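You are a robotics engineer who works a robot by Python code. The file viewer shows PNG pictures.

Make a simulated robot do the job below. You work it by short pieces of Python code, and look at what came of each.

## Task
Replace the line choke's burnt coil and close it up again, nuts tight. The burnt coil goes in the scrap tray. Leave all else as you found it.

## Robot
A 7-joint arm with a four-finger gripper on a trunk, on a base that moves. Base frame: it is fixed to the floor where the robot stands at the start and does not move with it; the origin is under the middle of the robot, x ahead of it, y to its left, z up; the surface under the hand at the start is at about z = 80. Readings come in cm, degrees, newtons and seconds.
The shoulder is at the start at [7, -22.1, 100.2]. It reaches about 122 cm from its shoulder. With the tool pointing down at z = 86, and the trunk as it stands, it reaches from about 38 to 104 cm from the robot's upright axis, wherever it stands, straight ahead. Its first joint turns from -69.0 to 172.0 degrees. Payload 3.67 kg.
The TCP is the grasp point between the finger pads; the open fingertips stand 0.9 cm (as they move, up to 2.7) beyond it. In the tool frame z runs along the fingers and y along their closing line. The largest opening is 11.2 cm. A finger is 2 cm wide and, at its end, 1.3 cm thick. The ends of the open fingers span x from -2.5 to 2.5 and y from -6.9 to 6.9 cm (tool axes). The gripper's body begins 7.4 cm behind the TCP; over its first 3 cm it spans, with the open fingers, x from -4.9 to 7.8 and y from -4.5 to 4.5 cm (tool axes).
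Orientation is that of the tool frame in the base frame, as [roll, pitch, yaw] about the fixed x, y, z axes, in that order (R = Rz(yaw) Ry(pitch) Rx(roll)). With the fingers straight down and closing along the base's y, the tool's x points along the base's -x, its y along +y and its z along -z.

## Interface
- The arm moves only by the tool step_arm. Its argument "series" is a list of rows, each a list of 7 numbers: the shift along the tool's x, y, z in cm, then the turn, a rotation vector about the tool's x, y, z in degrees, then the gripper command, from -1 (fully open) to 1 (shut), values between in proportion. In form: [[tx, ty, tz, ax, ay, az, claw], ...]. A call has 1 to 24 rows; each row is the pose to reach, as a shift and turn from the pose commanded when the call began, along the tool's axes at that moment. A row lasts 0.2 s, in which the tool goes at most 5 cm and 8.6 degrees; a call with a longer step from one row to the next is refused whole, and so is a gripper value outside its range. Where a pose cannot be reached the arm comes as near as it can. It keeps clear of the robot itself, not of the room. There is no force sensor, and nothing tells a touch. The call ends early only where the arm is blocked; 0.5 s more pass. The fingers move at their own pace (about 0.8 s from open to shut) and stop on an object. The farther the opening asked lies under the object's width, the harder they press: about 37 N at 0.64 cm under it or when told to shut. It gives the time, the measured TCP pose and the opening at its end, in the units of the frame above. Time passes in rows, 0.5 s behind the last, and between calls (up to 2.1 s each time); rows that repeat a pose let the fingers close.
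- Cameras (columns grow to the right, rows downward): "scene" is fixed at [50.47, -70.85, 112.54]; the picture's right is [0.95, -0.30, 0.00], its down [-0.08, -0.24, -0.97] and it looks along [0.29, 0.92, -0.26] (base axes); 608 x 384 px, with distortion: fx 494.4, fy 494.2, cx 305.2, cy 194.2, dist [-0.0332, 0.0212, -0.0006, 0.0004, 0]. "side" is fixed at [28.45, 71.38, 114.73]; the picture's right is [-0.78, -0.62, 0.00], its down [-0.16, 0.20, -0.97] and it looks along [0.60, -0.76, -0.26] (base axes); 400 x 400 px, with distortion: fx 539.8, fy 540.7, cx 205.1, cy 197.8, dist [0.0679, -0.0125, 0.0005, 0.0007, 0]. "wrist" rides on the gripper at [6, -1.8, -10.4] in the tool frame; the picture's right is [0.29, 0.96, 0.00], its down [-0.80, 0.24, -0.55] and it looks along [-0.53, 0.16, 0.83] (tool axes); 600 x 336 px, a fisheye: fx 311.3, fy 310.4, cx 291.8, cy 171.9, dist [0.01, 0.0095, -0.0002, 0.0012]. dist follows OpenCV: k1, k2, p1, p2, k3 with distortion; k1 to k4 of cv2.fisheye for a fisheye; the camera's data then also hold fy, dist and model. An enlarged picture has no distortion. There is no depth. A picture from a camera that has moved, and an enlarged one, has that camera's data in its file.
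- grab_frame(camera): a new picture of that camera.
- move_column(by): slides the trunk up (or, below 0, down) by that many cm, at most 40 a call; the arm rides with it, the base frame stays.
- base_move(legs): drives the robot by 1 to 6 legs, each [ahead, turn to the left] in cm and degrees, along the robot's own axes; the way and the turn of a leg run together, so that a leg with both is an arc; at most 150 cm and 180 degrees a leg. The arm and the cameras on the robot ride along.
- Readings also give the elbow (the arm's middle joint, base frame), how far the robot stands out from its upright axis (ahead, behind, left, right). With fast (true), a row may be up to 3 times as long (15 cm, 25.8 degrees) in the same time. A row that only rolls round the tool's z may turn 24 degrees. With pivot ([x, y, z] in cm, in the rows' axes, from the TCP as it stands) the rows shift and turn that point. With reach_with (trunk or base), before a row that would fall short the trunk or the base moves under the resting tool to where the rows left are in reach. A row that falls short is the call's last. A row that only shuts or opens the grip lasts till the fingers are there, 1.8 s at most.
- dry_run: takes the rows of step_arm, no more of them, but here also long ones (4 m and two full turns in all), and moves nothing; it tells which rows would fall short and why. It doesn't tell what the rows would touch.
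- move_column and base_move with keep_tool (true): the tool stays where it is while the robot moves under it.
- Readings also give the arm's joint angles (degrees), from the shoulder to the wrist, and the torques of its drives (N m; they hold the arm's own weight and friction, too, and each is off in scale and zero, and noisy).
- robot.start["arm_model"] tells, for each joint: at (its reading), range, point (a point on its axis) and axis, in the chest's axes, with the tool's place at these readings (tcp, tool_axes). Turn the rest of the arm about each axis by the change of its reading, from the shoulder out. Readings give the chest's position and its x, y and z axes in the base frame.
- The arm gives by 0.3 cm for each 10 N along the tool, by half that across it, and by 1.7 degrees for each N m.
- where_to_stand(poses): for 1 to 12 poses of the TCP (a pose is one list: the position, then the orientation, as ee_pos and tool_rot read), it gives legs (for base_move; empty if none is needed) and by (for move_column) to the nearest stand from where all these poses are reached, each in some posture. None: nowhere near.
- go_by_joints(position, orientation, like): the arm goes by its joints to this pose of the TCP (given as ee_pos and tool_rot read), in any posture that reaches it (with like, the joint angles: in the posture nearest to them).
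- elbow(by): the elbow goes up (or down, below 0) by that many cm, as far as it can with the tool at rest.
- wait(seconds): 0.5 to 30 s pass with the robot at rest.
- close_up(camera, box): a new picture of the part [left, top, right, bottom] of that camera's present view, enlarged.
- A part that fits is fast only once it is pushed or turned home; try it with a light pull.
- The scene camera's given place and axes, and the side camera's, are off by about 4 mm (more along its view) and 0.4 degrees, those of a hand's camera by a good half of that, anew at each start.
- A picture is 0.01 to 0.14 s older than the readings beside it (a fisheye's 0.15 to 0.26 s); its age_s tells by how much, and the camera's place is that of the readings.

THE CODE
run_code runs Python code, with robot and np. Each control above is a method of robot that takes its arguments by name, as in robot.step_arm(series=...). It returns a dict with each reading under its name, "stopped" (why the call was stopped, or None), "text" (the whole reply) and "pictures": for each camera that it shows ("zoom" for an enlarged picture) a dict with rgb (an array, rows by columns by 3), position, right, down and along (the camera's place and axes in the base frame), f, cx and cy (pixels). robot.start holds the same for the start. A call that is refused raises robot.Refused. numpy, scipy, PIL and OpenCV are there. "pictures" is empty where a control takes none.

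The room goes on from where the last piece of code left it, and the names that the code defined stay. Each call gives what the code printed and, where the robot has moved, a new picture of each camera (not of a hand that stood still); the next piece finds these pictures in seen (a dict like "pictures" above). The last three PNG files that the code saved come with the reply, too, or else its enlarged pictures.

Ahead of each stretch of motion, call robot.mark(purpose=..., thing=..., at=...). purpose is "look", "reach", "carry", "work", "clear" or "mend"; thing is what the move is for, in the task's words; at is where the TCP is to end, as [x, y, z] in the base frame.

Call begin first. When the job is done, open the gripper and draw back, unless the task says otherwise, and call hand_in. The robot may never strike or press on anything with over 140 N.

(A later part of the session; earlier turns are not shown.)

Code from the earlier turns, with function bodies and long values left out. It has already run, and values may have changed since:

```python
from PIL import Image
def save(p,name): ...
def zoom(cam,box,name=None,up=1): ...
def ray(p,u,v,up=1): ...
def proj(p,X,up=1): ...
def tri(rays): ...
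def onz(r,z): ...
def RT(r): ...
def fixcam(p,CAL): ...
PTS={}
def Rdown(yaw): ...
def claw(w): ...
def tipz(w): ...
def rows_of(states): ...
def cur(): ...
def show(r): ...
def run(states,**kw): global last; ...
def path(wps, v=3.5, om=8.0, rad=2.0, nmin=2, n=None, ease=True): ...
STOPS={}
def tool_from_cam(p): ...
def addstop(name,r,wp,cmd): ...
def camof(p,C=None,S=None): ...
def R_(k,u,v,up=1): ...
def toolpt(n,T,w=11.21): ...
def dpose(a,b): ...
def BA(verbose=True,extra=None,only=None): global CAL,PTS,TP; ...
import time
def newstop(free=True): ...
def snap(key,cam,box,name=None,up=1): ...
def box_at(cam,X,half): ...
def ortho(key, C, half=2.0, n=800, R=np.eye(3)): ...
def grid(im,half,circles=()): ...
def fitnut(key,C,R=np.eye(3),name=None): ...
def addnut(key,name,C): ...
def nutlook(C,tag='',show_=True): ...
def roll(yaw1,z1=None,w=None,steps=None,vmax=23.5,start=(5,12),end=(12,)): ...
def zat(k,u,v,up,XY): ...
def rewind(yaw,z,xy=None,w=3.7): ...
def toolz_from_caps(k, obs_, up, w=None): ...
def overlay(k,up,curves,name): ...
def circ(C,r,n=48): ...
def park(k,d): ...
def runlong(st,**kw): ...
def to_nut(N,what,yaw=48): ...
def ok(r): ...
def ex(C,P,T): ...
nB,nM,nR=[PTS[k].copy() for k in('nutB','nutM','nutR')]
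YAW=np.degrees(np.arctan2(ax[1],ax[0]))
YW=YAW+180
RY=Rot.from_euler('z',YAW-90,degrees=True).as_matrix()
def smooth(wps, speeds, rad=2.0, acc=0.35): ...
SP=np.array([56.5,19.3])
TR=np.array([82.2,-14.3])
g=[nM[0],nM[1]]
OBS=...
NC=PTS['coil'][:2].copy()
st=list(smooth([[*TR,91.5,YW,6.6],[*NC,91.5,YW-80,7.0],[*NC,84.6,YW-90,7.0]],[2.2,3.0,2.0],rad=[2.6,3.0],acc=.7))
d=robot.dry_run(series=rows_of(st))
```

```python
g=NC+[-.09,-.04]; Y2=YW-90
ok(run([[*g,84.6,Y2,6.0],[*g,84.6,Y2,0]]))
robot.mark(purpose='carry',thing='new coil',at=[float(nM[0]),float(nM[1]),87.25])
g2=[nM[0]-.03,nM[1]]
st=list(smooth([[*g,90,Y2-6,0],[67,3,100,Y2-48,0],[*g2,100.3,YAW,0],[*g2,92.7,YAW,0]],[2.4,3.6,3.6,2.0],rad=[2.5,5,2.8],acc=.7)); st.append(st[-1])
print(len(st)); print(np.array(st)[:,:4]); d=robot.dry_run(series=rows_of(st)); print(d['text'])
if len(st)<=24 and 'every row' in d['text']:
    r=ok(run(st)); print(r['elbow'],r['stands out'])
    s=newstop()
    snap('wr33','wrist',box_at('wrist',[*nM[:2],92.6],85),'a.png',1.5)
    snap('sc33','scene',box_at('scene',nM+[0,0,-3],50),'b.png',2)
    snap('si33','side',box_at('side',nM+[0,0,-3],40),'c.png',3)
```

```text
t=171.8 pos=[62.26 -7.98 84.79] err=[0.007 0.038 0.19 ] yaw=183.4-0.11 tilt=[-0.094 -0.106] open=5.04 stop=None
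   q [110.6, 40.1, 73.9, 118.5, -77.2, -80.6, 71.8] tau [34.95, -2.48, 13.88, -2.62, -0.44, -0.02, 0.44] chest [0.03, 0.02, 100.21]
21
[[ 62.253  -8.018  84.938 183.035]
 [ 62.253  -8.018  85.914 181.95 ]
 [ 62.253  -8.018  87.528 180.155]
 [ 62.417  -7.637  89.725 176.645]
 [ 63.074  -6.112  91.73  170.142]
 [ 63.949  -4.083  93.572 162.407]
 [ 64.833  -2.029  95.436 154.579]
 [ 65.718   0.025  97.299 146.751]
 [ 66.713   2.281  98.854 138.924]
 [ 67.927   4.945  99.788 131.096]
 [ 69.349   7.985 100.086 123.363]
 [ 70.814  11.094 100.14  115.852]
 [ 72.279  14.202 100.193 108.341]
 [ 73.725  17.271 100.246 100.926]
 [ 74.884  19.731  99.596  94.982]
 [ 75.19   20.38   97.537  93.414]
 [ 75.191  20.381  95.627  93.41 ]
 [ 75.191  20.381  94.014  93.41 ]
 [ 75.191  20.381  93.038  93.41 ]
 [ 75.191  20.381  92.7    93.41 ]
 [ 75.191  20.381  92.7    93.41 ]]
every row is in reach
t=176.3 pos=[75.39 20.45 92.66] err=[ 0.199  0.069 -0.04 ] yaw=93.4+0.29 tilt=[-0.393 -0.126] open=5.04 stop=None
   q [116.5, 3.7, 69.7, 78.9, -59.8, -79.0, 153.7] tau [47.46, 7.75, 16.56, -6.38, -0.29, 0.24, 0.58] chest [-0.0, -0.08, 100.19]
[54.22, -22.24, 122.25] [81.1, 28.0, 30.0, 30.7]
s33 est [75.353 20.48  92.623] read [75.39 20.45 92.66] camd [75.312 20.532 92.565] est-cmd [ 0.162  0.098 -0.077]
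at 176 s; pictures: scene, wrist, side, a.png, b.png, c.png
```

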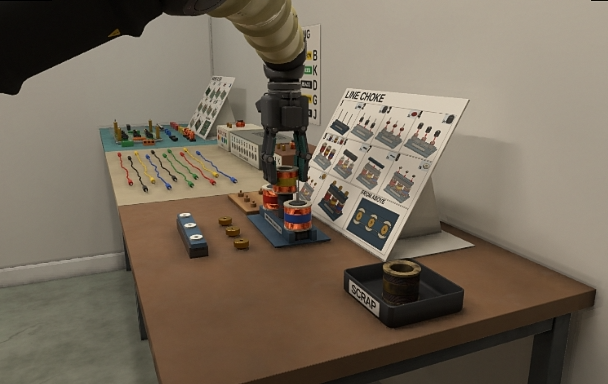

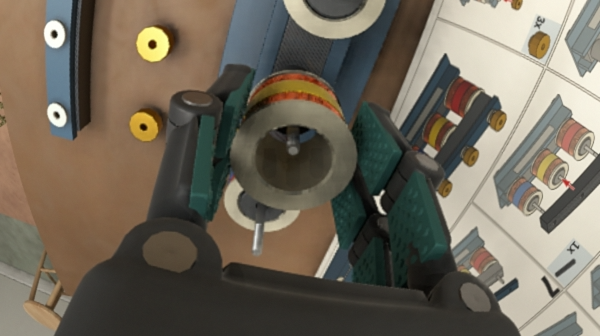

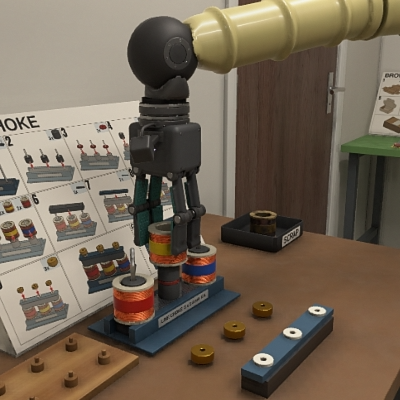

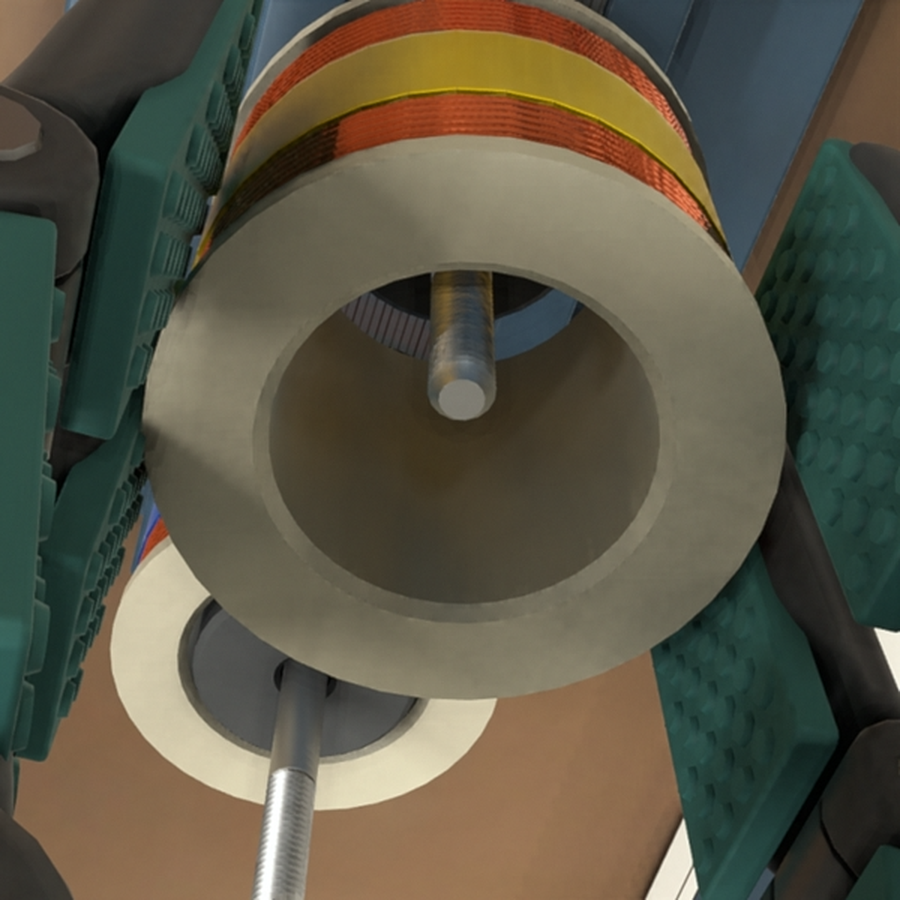

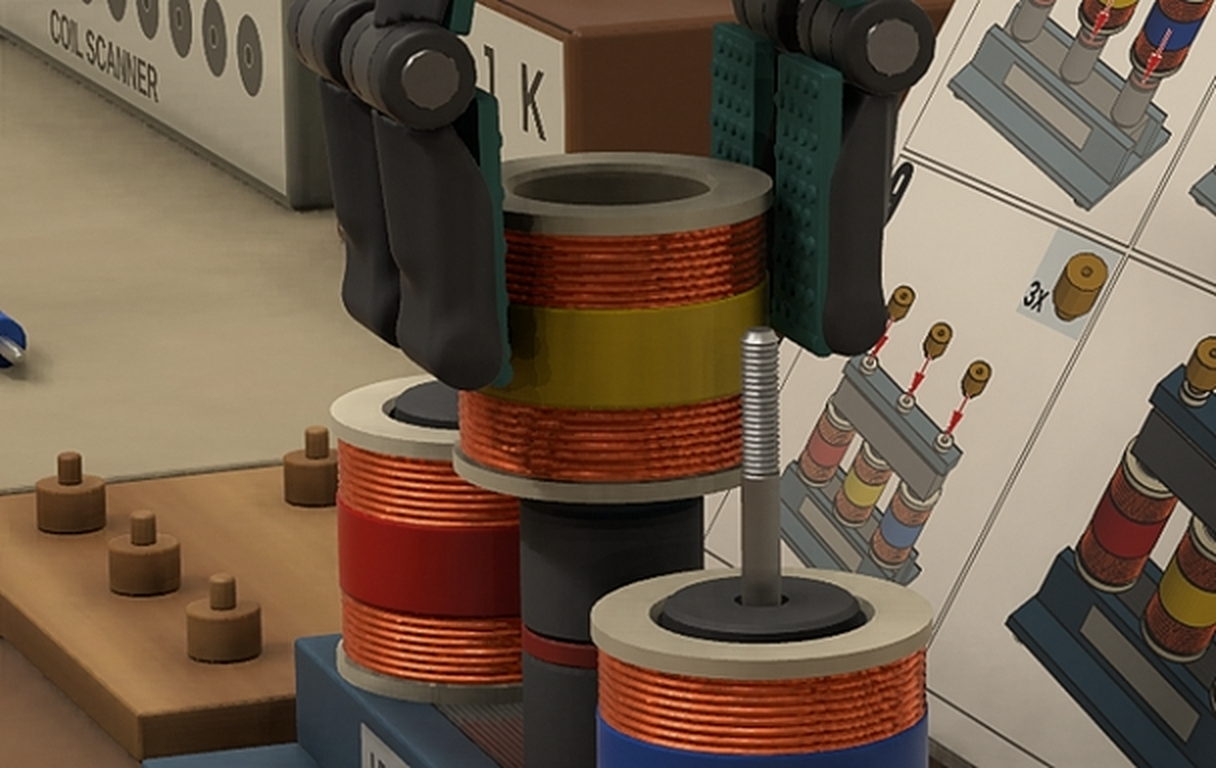

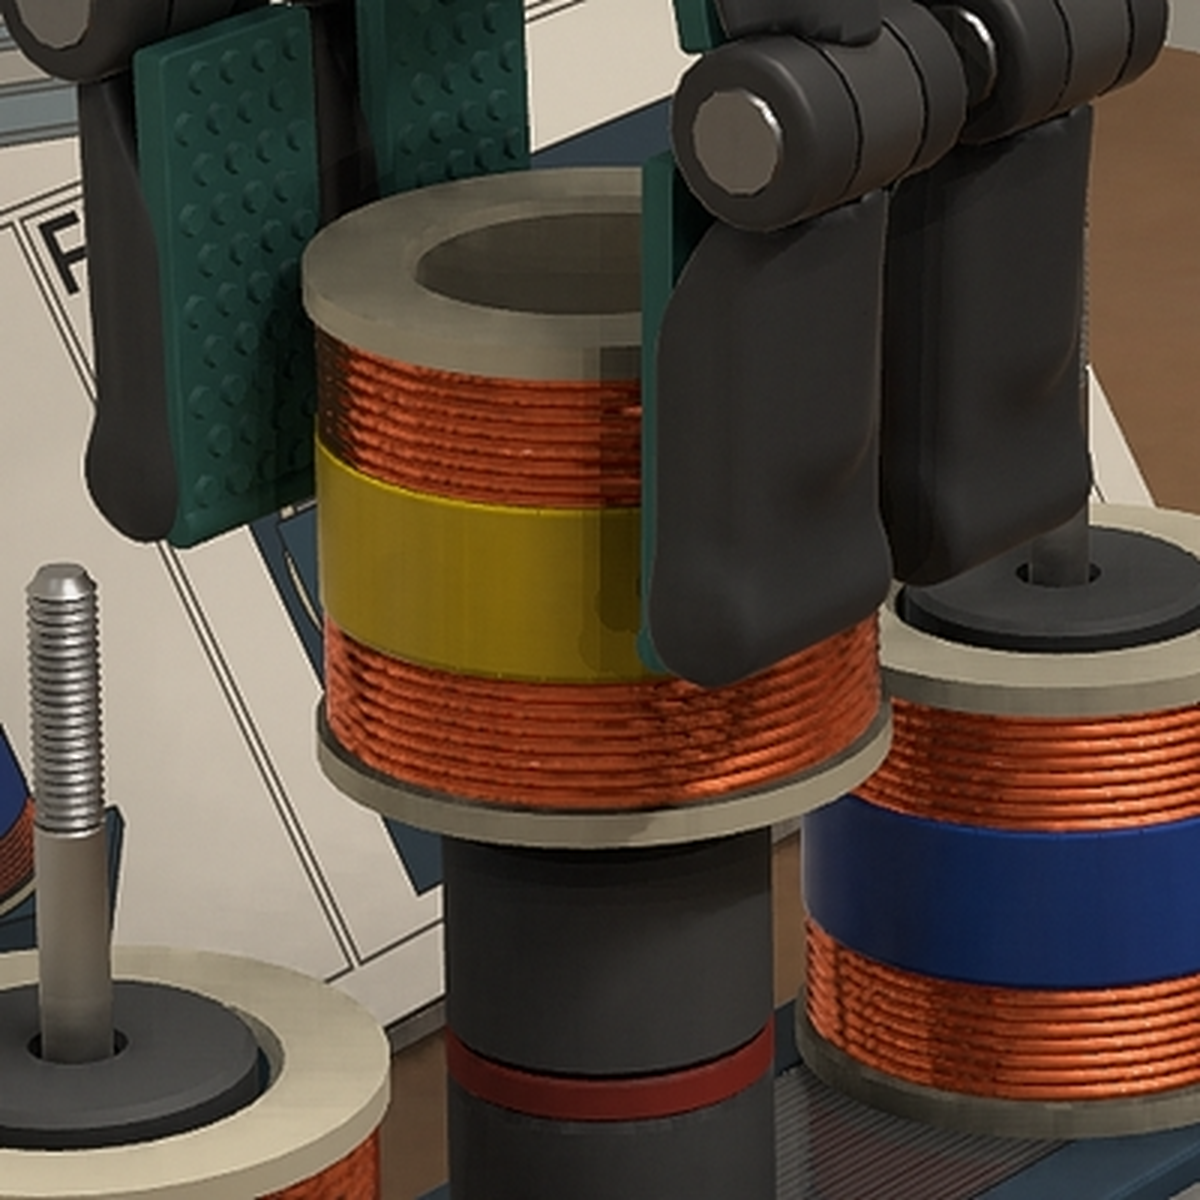

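```python
OBS+=[('sc33','T:cap-4',430,80,2,2),('sc33','T:cap+4',892,45,2,2),('si33','T:cap-',736,142,3,3),('wr33','rodM',461.5,399,1.5,2)]
r=ok(run([[*g2,z,YAW,0] for z in (92.5,92.2,91.85,91.4,90.8,90.1,89.4,88.7,88.1,87.65,87.35,87.18,87.1,87.1)]))
s=newstop(False)
snap('sc34','scene',box_at('scene',nM+[0,0,-6],50),'a.png',2)
snap('si34','side',box_at('side',nM+[0,0,-6],45),'b.png',3)
snap('wr34','wrist',box_at('wrist',[*nM[:2],87.2],85),'c.png',1.4)
```

```text
t=179.1 pos=[75.21 20.33 87.32] err=[ 0.019 -0.051  0.22 ] yaw=93.4+0.29 tilt=[-0.299 -0.019] open=5.04 stop=None
   q [113.8, 3.7, 67.8, 80.8, -62.3, -75.4, 155.0] tau [44.76, 3.38, 12.84, -5.02, -0.56, 0.26, 0.58] chest [-0.04, -0.08, 100.23]
s34 est [75.148 20.375 87.302] read [75.21 20.33 87.32] camd [75.071 20.438 87.281] est-cmd [-0.043 -0.007  0.202]
at 179 s; pictures: scene, wrist, side, a.png, b.png, c.png
```

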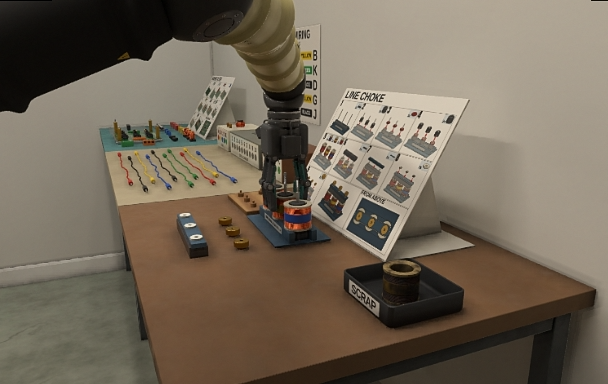

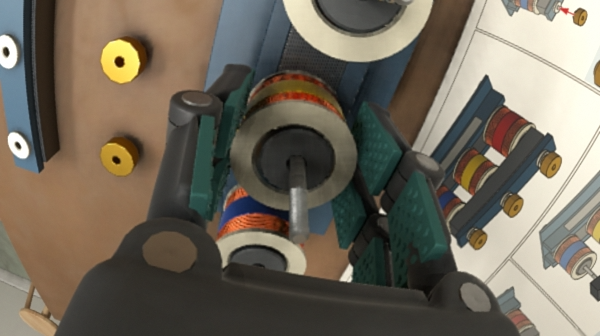

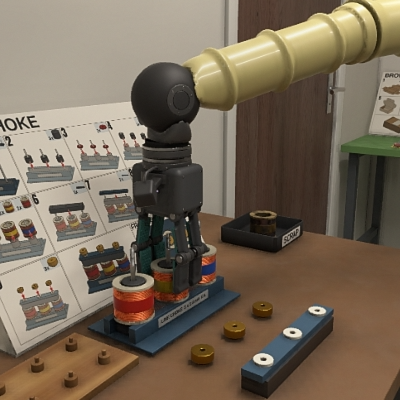

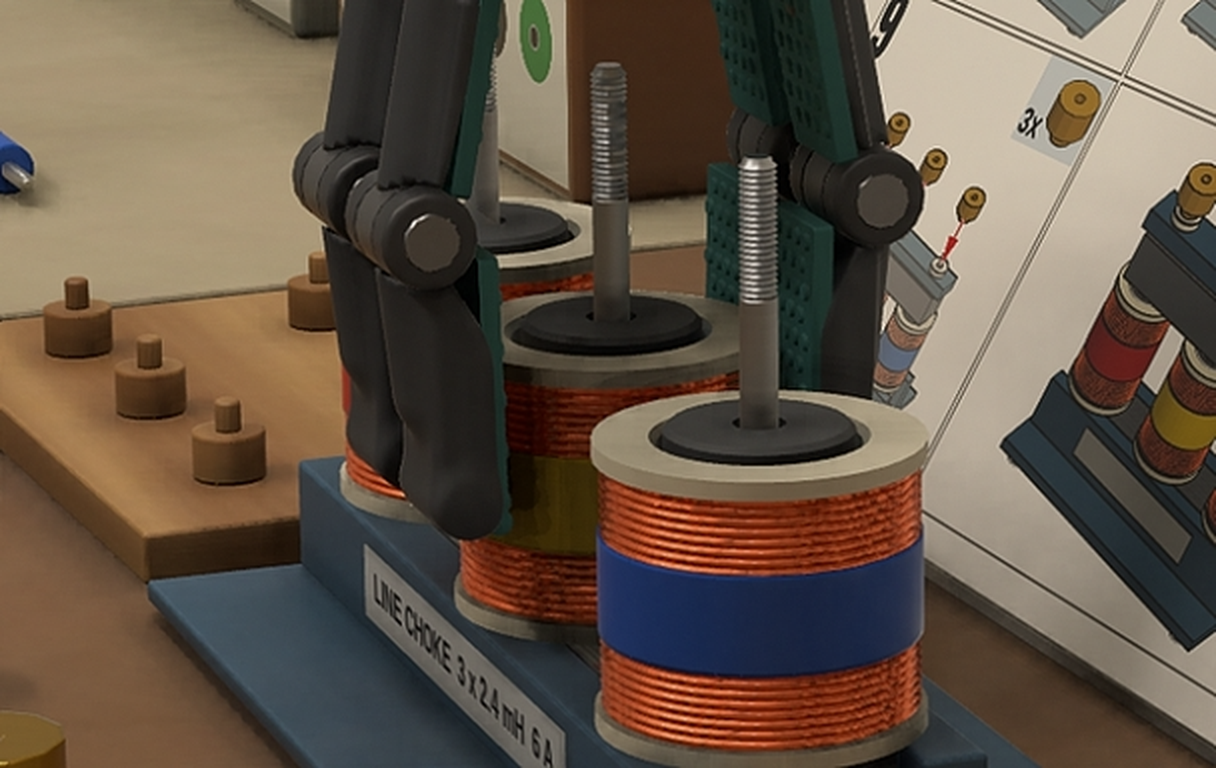

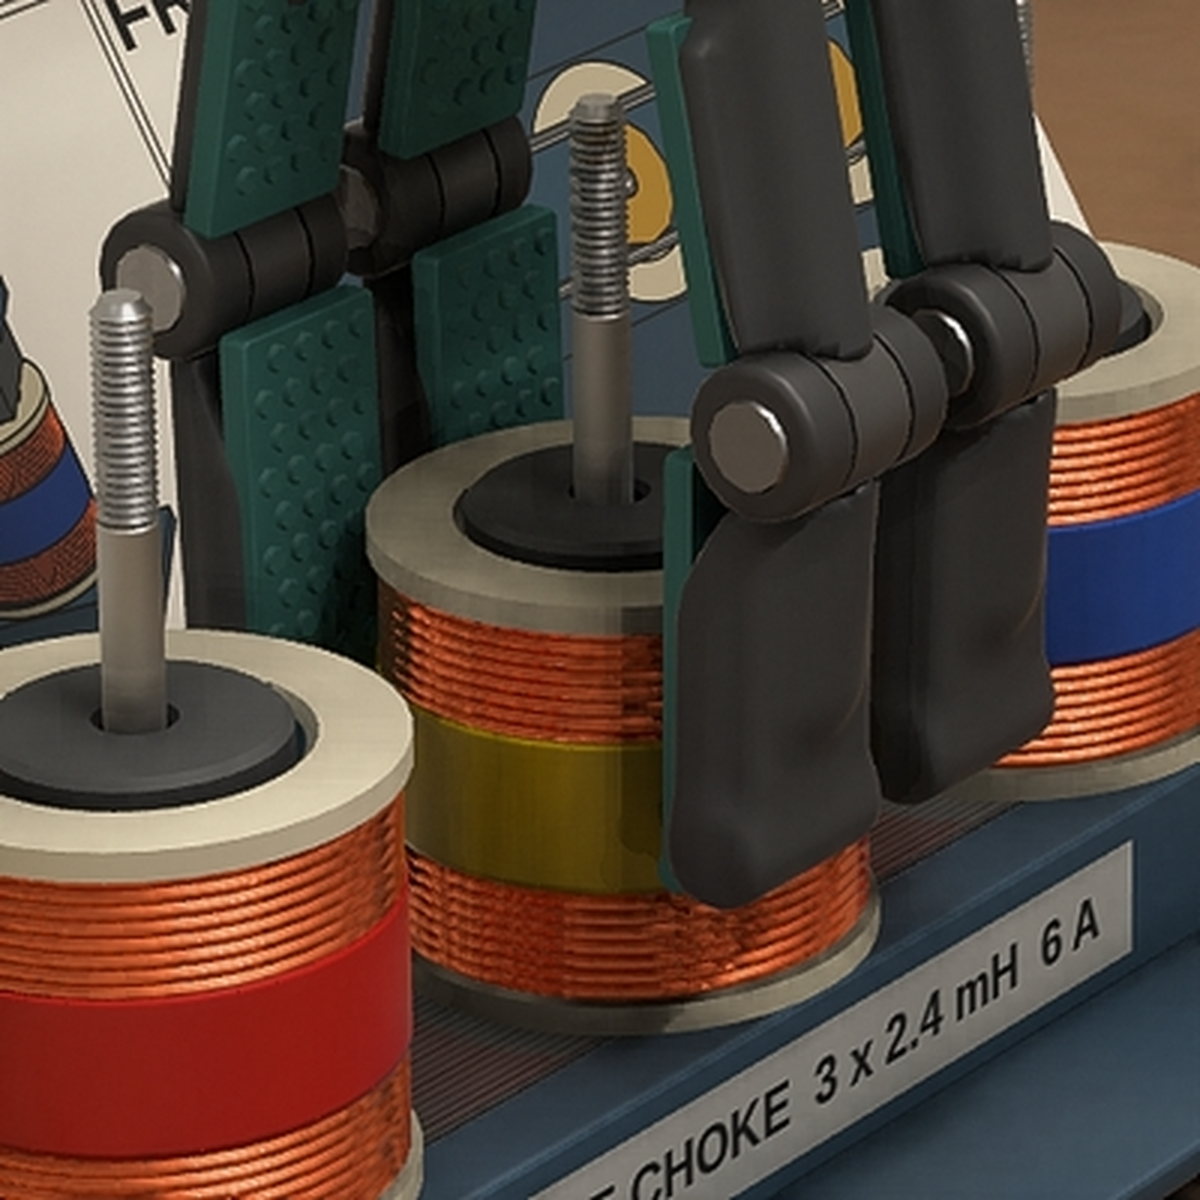

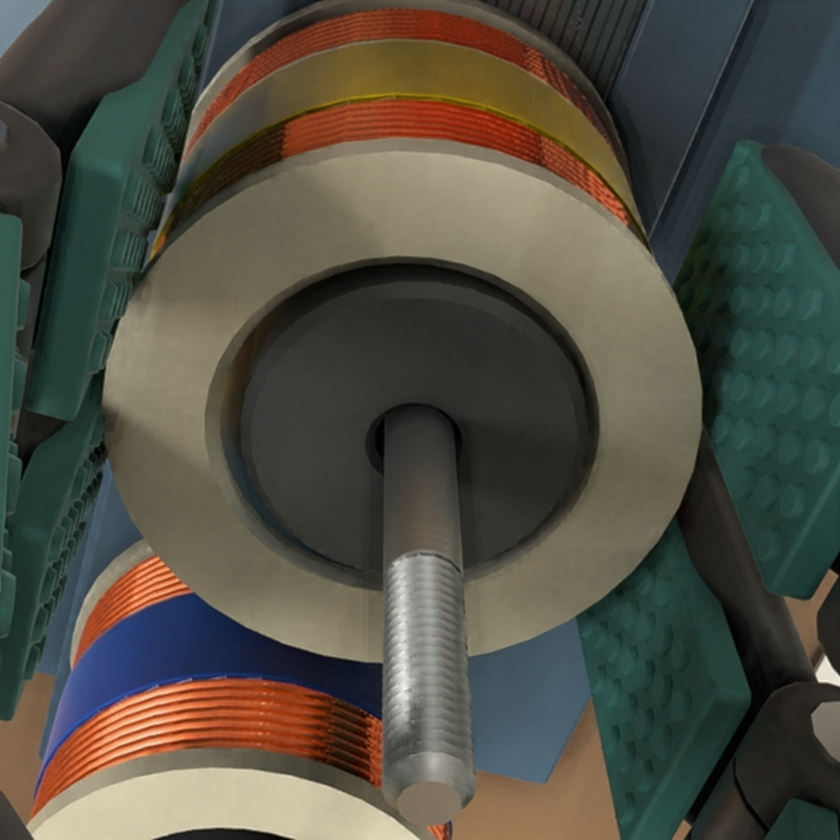

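```python
snap('sc34b','scene',box_at('scene',[*SP,82],45),'a.png',2)
snap('si34b','side',box_at('side',[*SP,82],55),'b.png',3)
snap('wr34b','wrist',[0,20,180,200],'c.png',2)
```

```text
at 179 s; pictures: a.png, b.png, c.png
```

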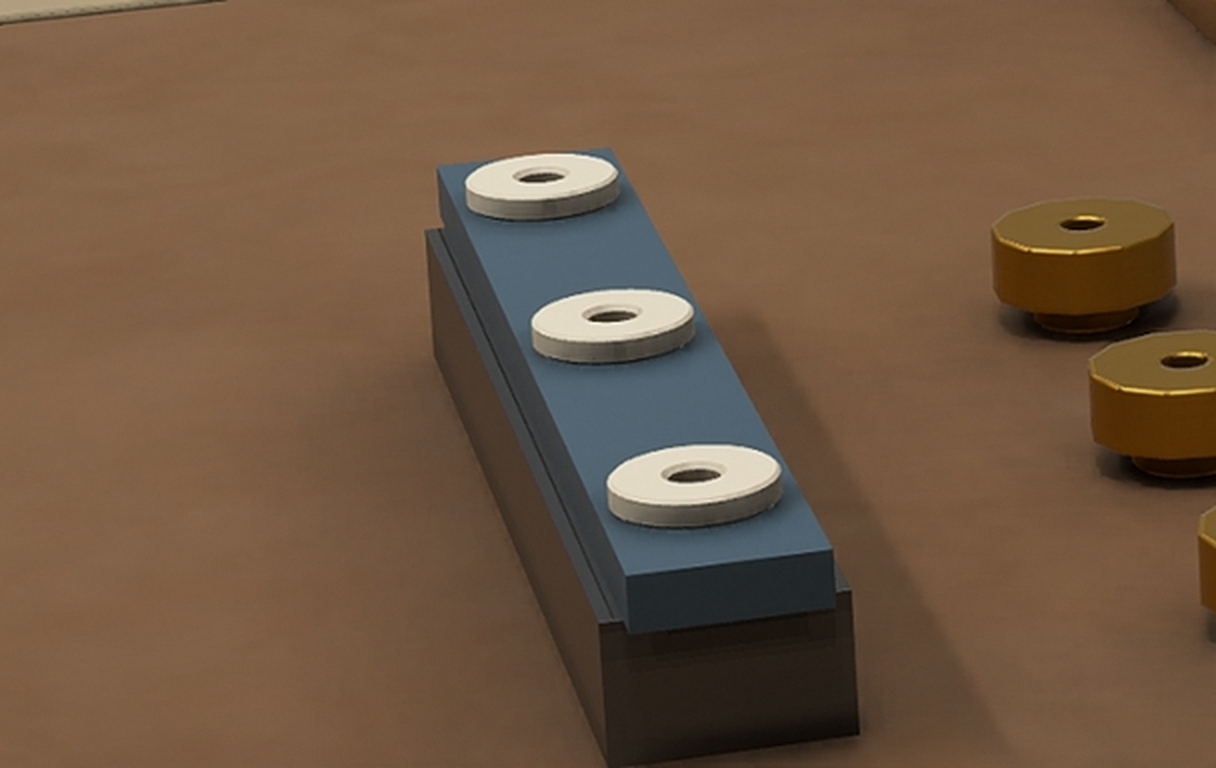

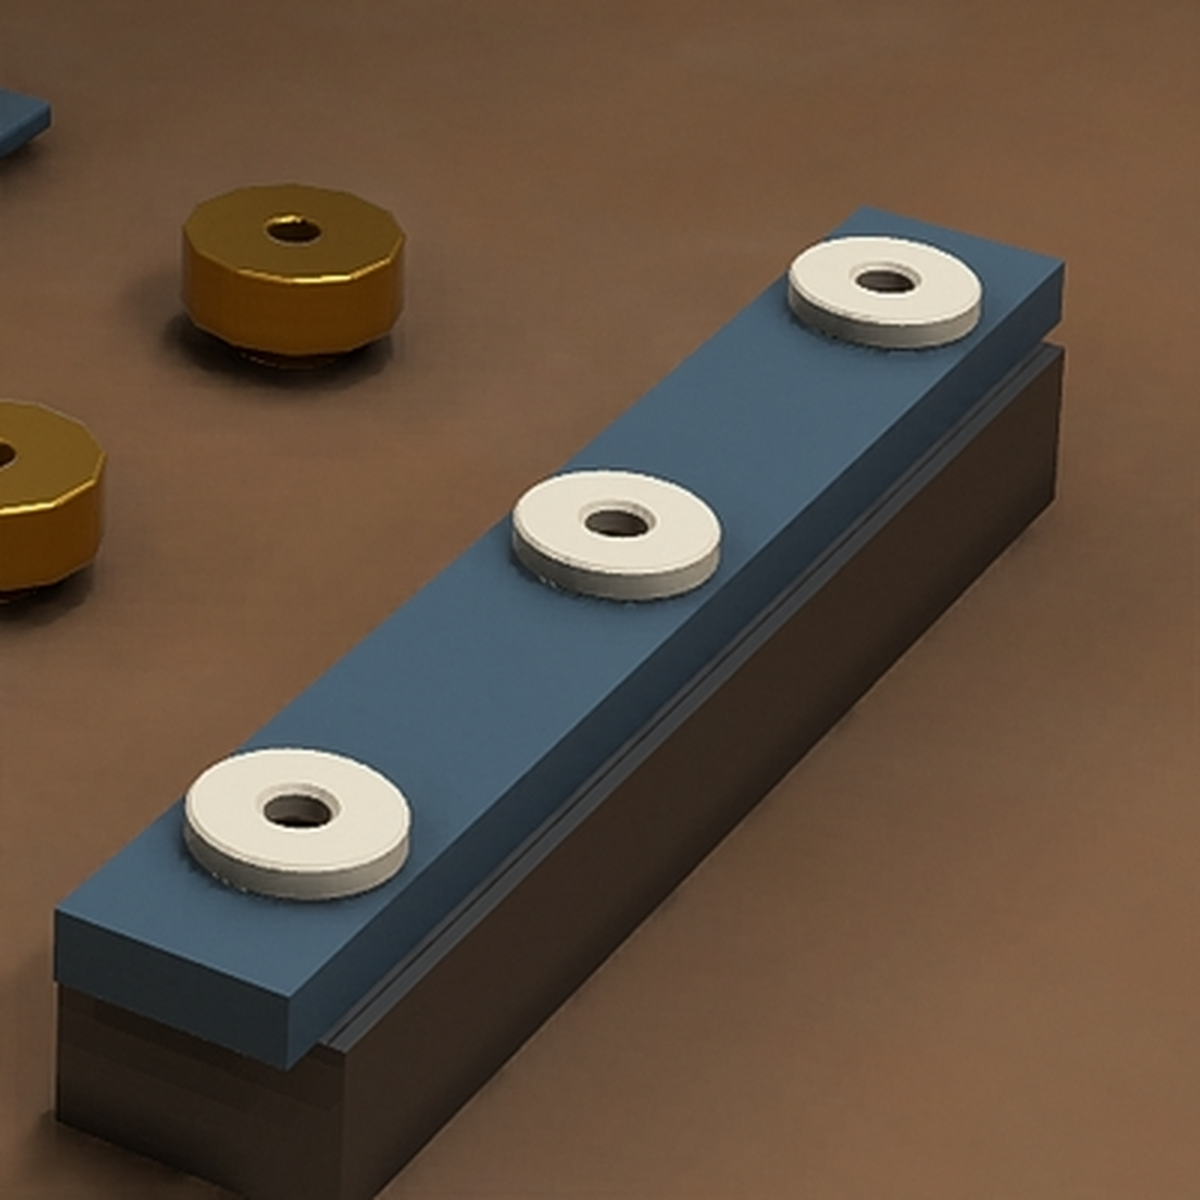

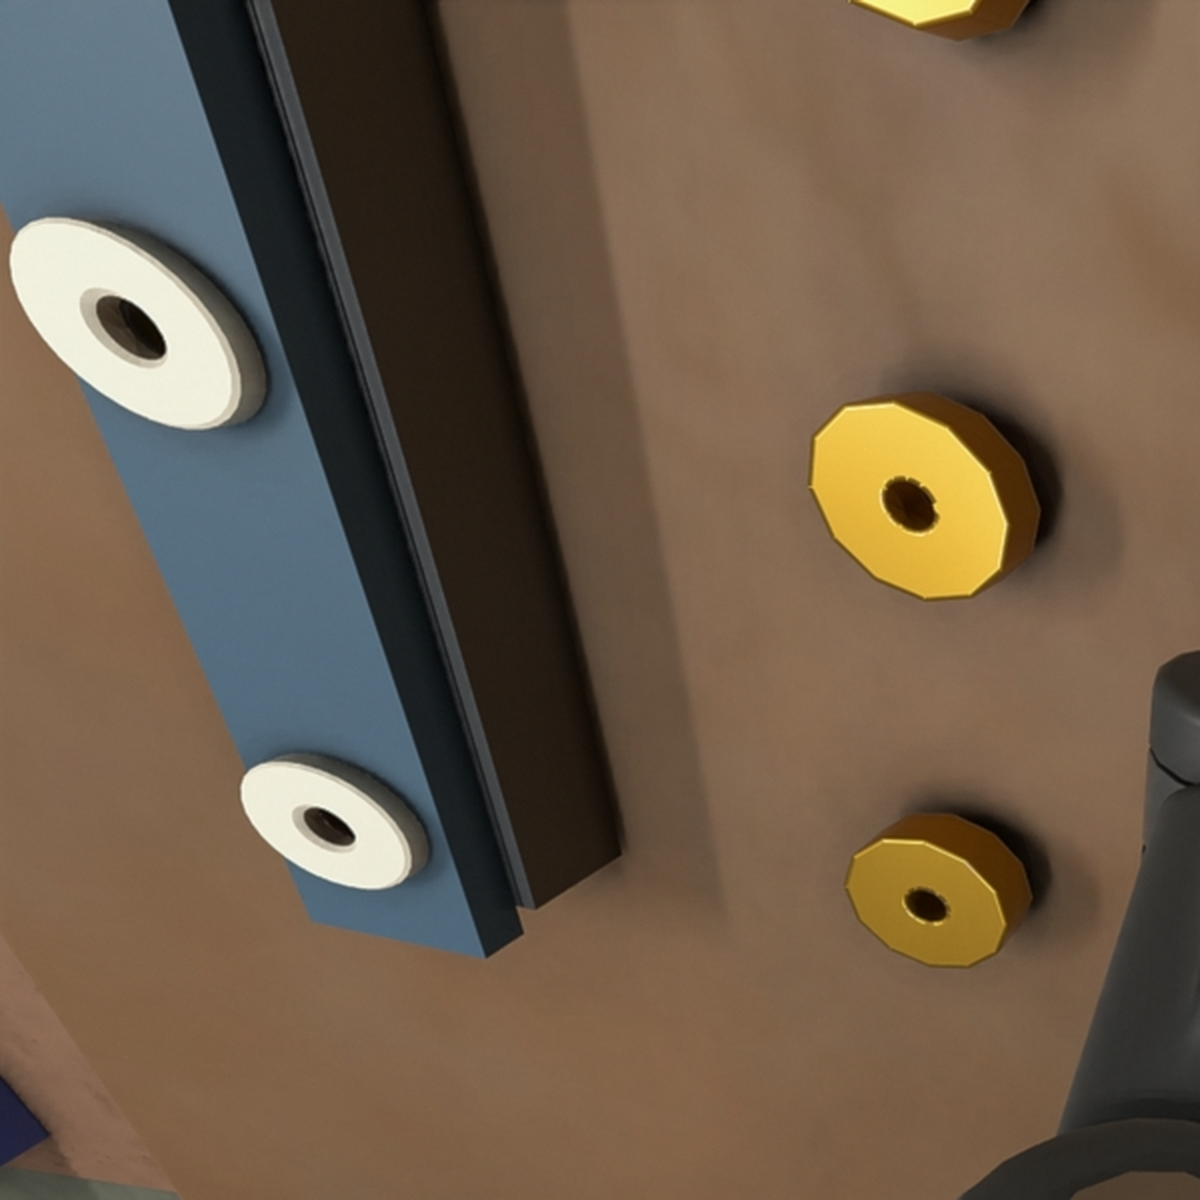

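```python
OBS+=[('sc34b','wR',541,175,2,1.5),('sc34b','wM',612,313,2,1.5),('sc34b','wB',694,473,2,1.5),('si34b','wR',297,806,3,2),('si34b','wM',617,519,3,2),('si34b','wB',885,278,3,2),
('wr34b','wM',124,325,2,2),('wr34b','wB',325,820,2,2),('wr34b','pM',910,504,2,2),('wr34b','pB',927,905,2,2),
('sc34b','S_bar_fB',626,575,2,1.5),('si34b','S_bar_fB',1064,261,3,2),('sc34b','S_bar_bB',833,548,2,1.5),('si34b','S_bar_bB',863,206,3,2),('wr34b','S_bar_bB',486,957,2,2),
('sc34b','S_bar_fR',437,166,2,1.5),('si34b','S_bar_fR',288,996,3,2),('sc34b','S_bar_bR',611,148,2,1.5),('si34b','S_bar_bR',55,910,3,2),
('sc34b','S_y_fB',598,624,2,1.5),('si34b','S_y_fB',1063,346,3,2),('sc34b','S_y_fR',425,231,2,1.5),('si34b','S_y_fR',345,1050,3,2),('sc34b','S_y_bB',851,589,2,1.5),('wr34b','S_y_bB',535,909,2,2),
('sc34','T:cap-4',432,242,2,2),('sc34','T:cap+4',880,204,2,2),('si34','T:cap-',747,446,3,3),('wr34','base_fB',549,782,1.4,3)]
OBS=[o for o in OBS if o[:2]!=('wr34','base_fB')]+[('wr34','base_bB',549,782,1.4,3)]
STOPS['s26']['free']=False
def ex2(C,P,T):
    return ex(C,P,T)+list(np.r_[P['rodB'][:2]-P['nutB'][:2],P['rodM'][:2]-P['nutM'][:2],P['rodR'][:2]-P['nutR'][:2]]/.015)
t0=time.time()
BA(extra=ex2,only=['nutB','nutM','nutR','rodB','rodM','rodR','pB','pM','pR','wR','wM','wB']+['S_bar_fB','S_bar_bB','S_bar_fR','S_bar_bR','S_y_fB','S_y_fR','S_y_bB']); print(time.time()-t0)
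```

```text
cost 136.67798585742696 210
{'scene': array([-0.106,  0.296,  0.145,  0.024,  0.172,  0.217]), 'side': array([ 0.332, -0.08 ,  0.264,  0.153, -0.207, -0.098]), 'wrist': array([-0.173, -0.191, -0.387, -0.238,  0.121,  0.083])}
{'ca': 2.636, 'cb': 6.907, 'cc': -4.017, 'pa': 2.635, 'pb': 2.778, 'pc': -7.808, 'ty': 5.634, 'tz': 0.892, 'tw': 1.002, 'sp': 1.51}
nutB [75.653 13.391 92.116] [0.017 0.017 0.065]
nutM [75.233 20.378 92.117] [0.016 0.017 0.065]
nutR [74.814 27.366 92.116] [0.02  0.018 0.066]
pB [64.802 12.743 81.412] [0.02  0.021 0.066]
rodB [75.663 13.392 91.615] [0.019 0.022 0.066]
rodM [75.236 20.376 91.611] [0.017 0.018 0.065]
pM [64.436 19.86  81.408] [0.021 0.021 0.067]
rodR [74.826 27.364 91.62 ] [0.022 0.022 0.067]
pR [63.238 21.772 82.888] [0.073 0.146 0.132]
wR [56.025 26.386 83.093] [0.029 0.04  0.068]
wM [56.447 19.388 83.098] [0.026 0.03  0.067]
wB [56.871 12.437 83.081] [0.027 0.039 0.067]
S_bar_fB [55.772  9.918 82.697] [0.029 0.045 0.068]
S_bar_bB [58.361 10.068 82.7  ] [0.026 0.037 0.067]
S_bar_fR [54.638 28.679 82.693] [0.031 0.041 0.069]
S_bar_bR [57.22  28.835 82.677] [0.03  0.04  0.069]
S_y_fB [55.44 10.47 81.89] [0.03  0.047 0.068]
S_y_fR [54.374 28.039 81.888] [0.031 0.041 0.069]
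S_y_bB [58.619 10.659 81.909] [0.029 0.049 0.069]
s0 [ 62.904   8.808 102.416] 11.21 
    read-est [-0.014  0.042  0.004  0.036 -0.005 -0.045] 
    camd-est [ 0.018 -0.029  0.005 -0.091  0.038 -0.029] 
    cmd-est [-0.014  0.042  0.004  0.036 -0.005 -0.045]
s1 [75.803 13.396 96.463] 4.52 
    read-est [ 0.007 -0.016 -0.013  0.03   0.098 -0.01 ] 
    camd-est [ 0.051  0.085 -0.001 -0.094 -0.002  0.046] 
    cmd-est [-0.181 -0.017  0.037  0.203 -0.002  0.09 ]
s2 [75.496 13.348 93.501] 3.92 
    read-est [-0.116  0.052 -0.041 -0.151  0.101  0.013] 
    camd-est [ 0.029  0.041 -0.087  0.085  0.025  0.114] 
    cmd-est [-0.026  0.03   0.049  0.085 -0.084  0.013]
s12 [64.794 12.732 82.921] 2.44 
    read-est [-0.074  0.118 -0.111 -0.01   0.103 -0.022] 
    camd-est [ 0.242  0.008 -0.079 -0.074 -0.048  0.068] 
    cmd-est [ 0.006  0.068 -0.091 -0.036 -0.12  -0.022]
s13 [75.2   20.49  93.616] 3.94 
    read-est [ 0.06  -0.04   0.044  0.049  0.001 -0.096] 
    camd-est [ 0.058 -0.04  -0.043  0.045 -0.003  0.089] 
    cmd-est [ 0.024 -0.054 -0.066 -0.159 -0.081  0.004]
s18 [64.488 19.84  82.859] 2.46 
    read-est [-0.088 -0.01  -0.019 -0.033  0.094 -0.017] 
    camd-est [ 0.027 -0.057  0.057 -0.15   0.067  0.001] 
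    cmd-est [-0.088 -0.04  -0.026  0.095 -0.059 -0.117]
s19 [74.921 27.415 93.547] 3.93 
    read-est [-0.031 -0.045  0.003 -0.05   0.042 -0.023] 
    camd-est [-0.003  0.102  0.046  0.005 -0.025  0.032] 
    cmd-est [-0.094  0.001  0.003  0.037 -0.008 -0.023]
s23 [64.128 26.768 82.754] 2.46 
    read-est [-0.008 -0.048  0.136  0.043  0.165 -0.042] 
    camd-est [ 0.019  0.001  0.033 -0.066  0.012  0.011] 
    cmd-est [-0.128  0.032  0.106  0.018 -0.117 -0.042]
s24 [75.253 20.376 90.363] 4.64 
    read-est [ 0.077  0.144  0.037 -0.02  -0.024  0.013] 
    camd-est [ 0.108 -0.043 -0.112 -0.005 -0.105  0.048] 
    cmd-est [-0.032  0.005 -0.013 -0.014 -0.124  0.023]
s26 [56.514 19.197 83.563] 3.23 
    read-est [ 0.066 -0.027  0.127  0.04   0.004 -0.041] 
    camd-est [-0.022  0.014 -0.016 -0.042 -0.012  0.074] 
    cmd-est [-0.014  0.103 -0.063  0.052 -0.195 -0.031]
s27 [56.541 19.224 82.819] 3.2 
    read-est [ 0.029  0.076  0.121  0.01   0.028 -0.03 ] 
    camd-est [-0.027 -0.08  -0.117 -0.01  -0.021  0.031] 
    cmd-est [-0.041  0.076 -0.059  0.021 -0.171 -0.02 ]
s29 [75.199 20.418 87.384] 6.78 
    read-est [-0.039 -0.058  0.156 -0.012 -0.035 -0.058] 
    camd-est [-0.013 -0.198 -0.165 -0.063 -0.073  0.115] 
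    cmd-est [ 0.022 -0.037 -0.184  0.082  0.071 -0.048]
s31 [ 82.28  -14.39   84.992] 4.9 
    read-est [ 0.05  -0.01   0.068  0.058  0.001 -0.076] 
    camd-est [ 0.038 -0.063 -0.011 -0.002  0.018  0.064] 
    cmd-est [-0.08   0.09  -0.042  0.052  0.101 -0.066]
s33 [75.298 20.475 92.606] 5.03 
    read-est [ 0.092 -0.025  0.054 -0.065  0.177  0.039] 
    camd-est [ 0.014  0.057 -0.041  0.006  0.064  0.129] 
    cmd-est [-0.108 -0.094  0.094  0.06  -0.216 -0.25 ]
s34 [75.144 20.34  87.296] 5.0 
    read-est [ 0.066 -0.01   0.024  0.04   0.033 -0.063] 
    camd-est [-0.073  0.097 -0.014 -0.002 -0.138 -0.053] 
    cmd-est [ 0.046  0.041 -0.196  0.059 -0.266 -0.353]
  res ('wr', 'yoke_fB_bot') [-0.022 -0.052]
  res ('wr_fl', 'T:tip-1') [-0.027 -0.06 ]
  res ('wr_fr', 'T:tip+3') [-0.034 -0.042]
  res ('si_g0', 'T:tip-1') [-0.008 -0.057]
  res ('sc27', 'pR') [-0.103  0.136]
  res ('si26', 'pR') [-0.106 -0.247]
  res ('wr34b', 'wB') [0.    0.052]
67.28776931762695
at 179 s; pictures: none, as the robot has not moved
```

```python
OBS=[o for o in OBS if o[:2]!=('si26','pR')]; PTS.pop('pR')
nB,nM,nR=[PTS[k].copy() for k in('nutB','nutM','nutR')]
SC=np.array([56.50,19.35])
robot.mark(purpose='clear',thing='new coil',at=[float(g2[0]),float(g2[1]),96.0])
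ok(run([[*g2,87.1,YAW,6.6]]))
robot.mark(purpose='reach',thing='yoke with clamp bar and washers',at=[56.5,19.35,82.87])
st=list(smooth([[*g2,97.5,YAW,6.6],[65,19.9,97,YAW,5.8],[*SC,89.5,YAW-.1,4.7],[*SC,82.8,YAW-.1,4.7]],[2.6,3.4,3.4,2.0],rad=[2.6,4,2.6],acc=.7)); st.append(st[-1])
print(len(st)); print(np.array(st)); 
r=ok(run(st)); print(r['elbow'])
s=newstop()
snap('wr35','wrist',box_at('wrist',[*SC,83],70),None)
Image.fromarray(grid(ortho('wr35',[*SC,83.09],2,800,RY),2,[.42,1.1])).save('a.png')
snap('sc35','scene',box_at('scene',[*SC,83],50),'b.png',2)
snap('si35','side',box_at('side',nM+[0,0,-4.5],60),'c.png',3)
```

```text
t=179.8 pos=[75.14 20.29 87.1 ] err=[-0.051 -0.091  0.   ] yaw=93.4-0.11 tilt=[-0. -0.] open=6.59 stop=None
   q [113.8, 3.7, 67.6, 80.9, -62.3, -75.1, 155.4] tau [44.96, 5.5, 15.33, -6.63, -0.22, 0.11, 0.54] chest [-0.03, -0.08, 100.22]
18
[[75.191 20.381 87.437 93.41   6.6  ]
 [75.191 20.381 88.411 93.41   6.6  ]
 [75.191 20.381 90.022 93.41   6.6  ]
 [75.191 20.381 92.263 93.41   6.6  ]
 [75.191 20.381 94.742 93.41   6.6  ]
 [74.116 20.331 97.115 93.41   6.516]
 [70.939 20.18  97.291 93.41   6.266]
 [67.71  20.027 97.063 93.409  6.008]
 [64.629 19.864 96.107 93.398  5.717]
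 [61.95  19.703 94.309 93.374  5.405]
 [59.521 19.545 92.166 93.346  5.091]
 [57.373 19.406 89.979 93.32   4.813]
 [56.549 19.353 87.674 93.311  4.706]
 [56.5   19.35  85.721 93.31   4.7  ]
 [56.5   19.35  84.111 93.31   4.7  ]
 [56.5   19.35  83.137 93.31   4.7  ]
 [56.5   19.35  82.8   93.31   4.7  ]
 [56.5   19.35  82.8   93.31   4.7  ]]
t=183.6 pos=[56.57 19.41 82.8 ] err=[0.07 0.06 0.  ] yaw=93.3-0.01 tilt=[0.1   0.006] open=4.78 stop=None
   q [137.3, -5.2, 48.9, 108.0, -40.9, -45.7, 160.0] tau [33.44, 13.79, 9.26, -7.78, -0.31, 0.21, 0.62] chest [-0.01, -0.09, 100.15]
[43.73, -14.94, 136.39]
s35 est [56.564 19.372 82.735] read [56.57 19.41 82.8 ] camd [56.559 19.326 82.633] est-cmd [ 0.064  0.022 -0.065]
at 184 s; pictures: scene, wrist, side, a.png, b.png, c.png
```

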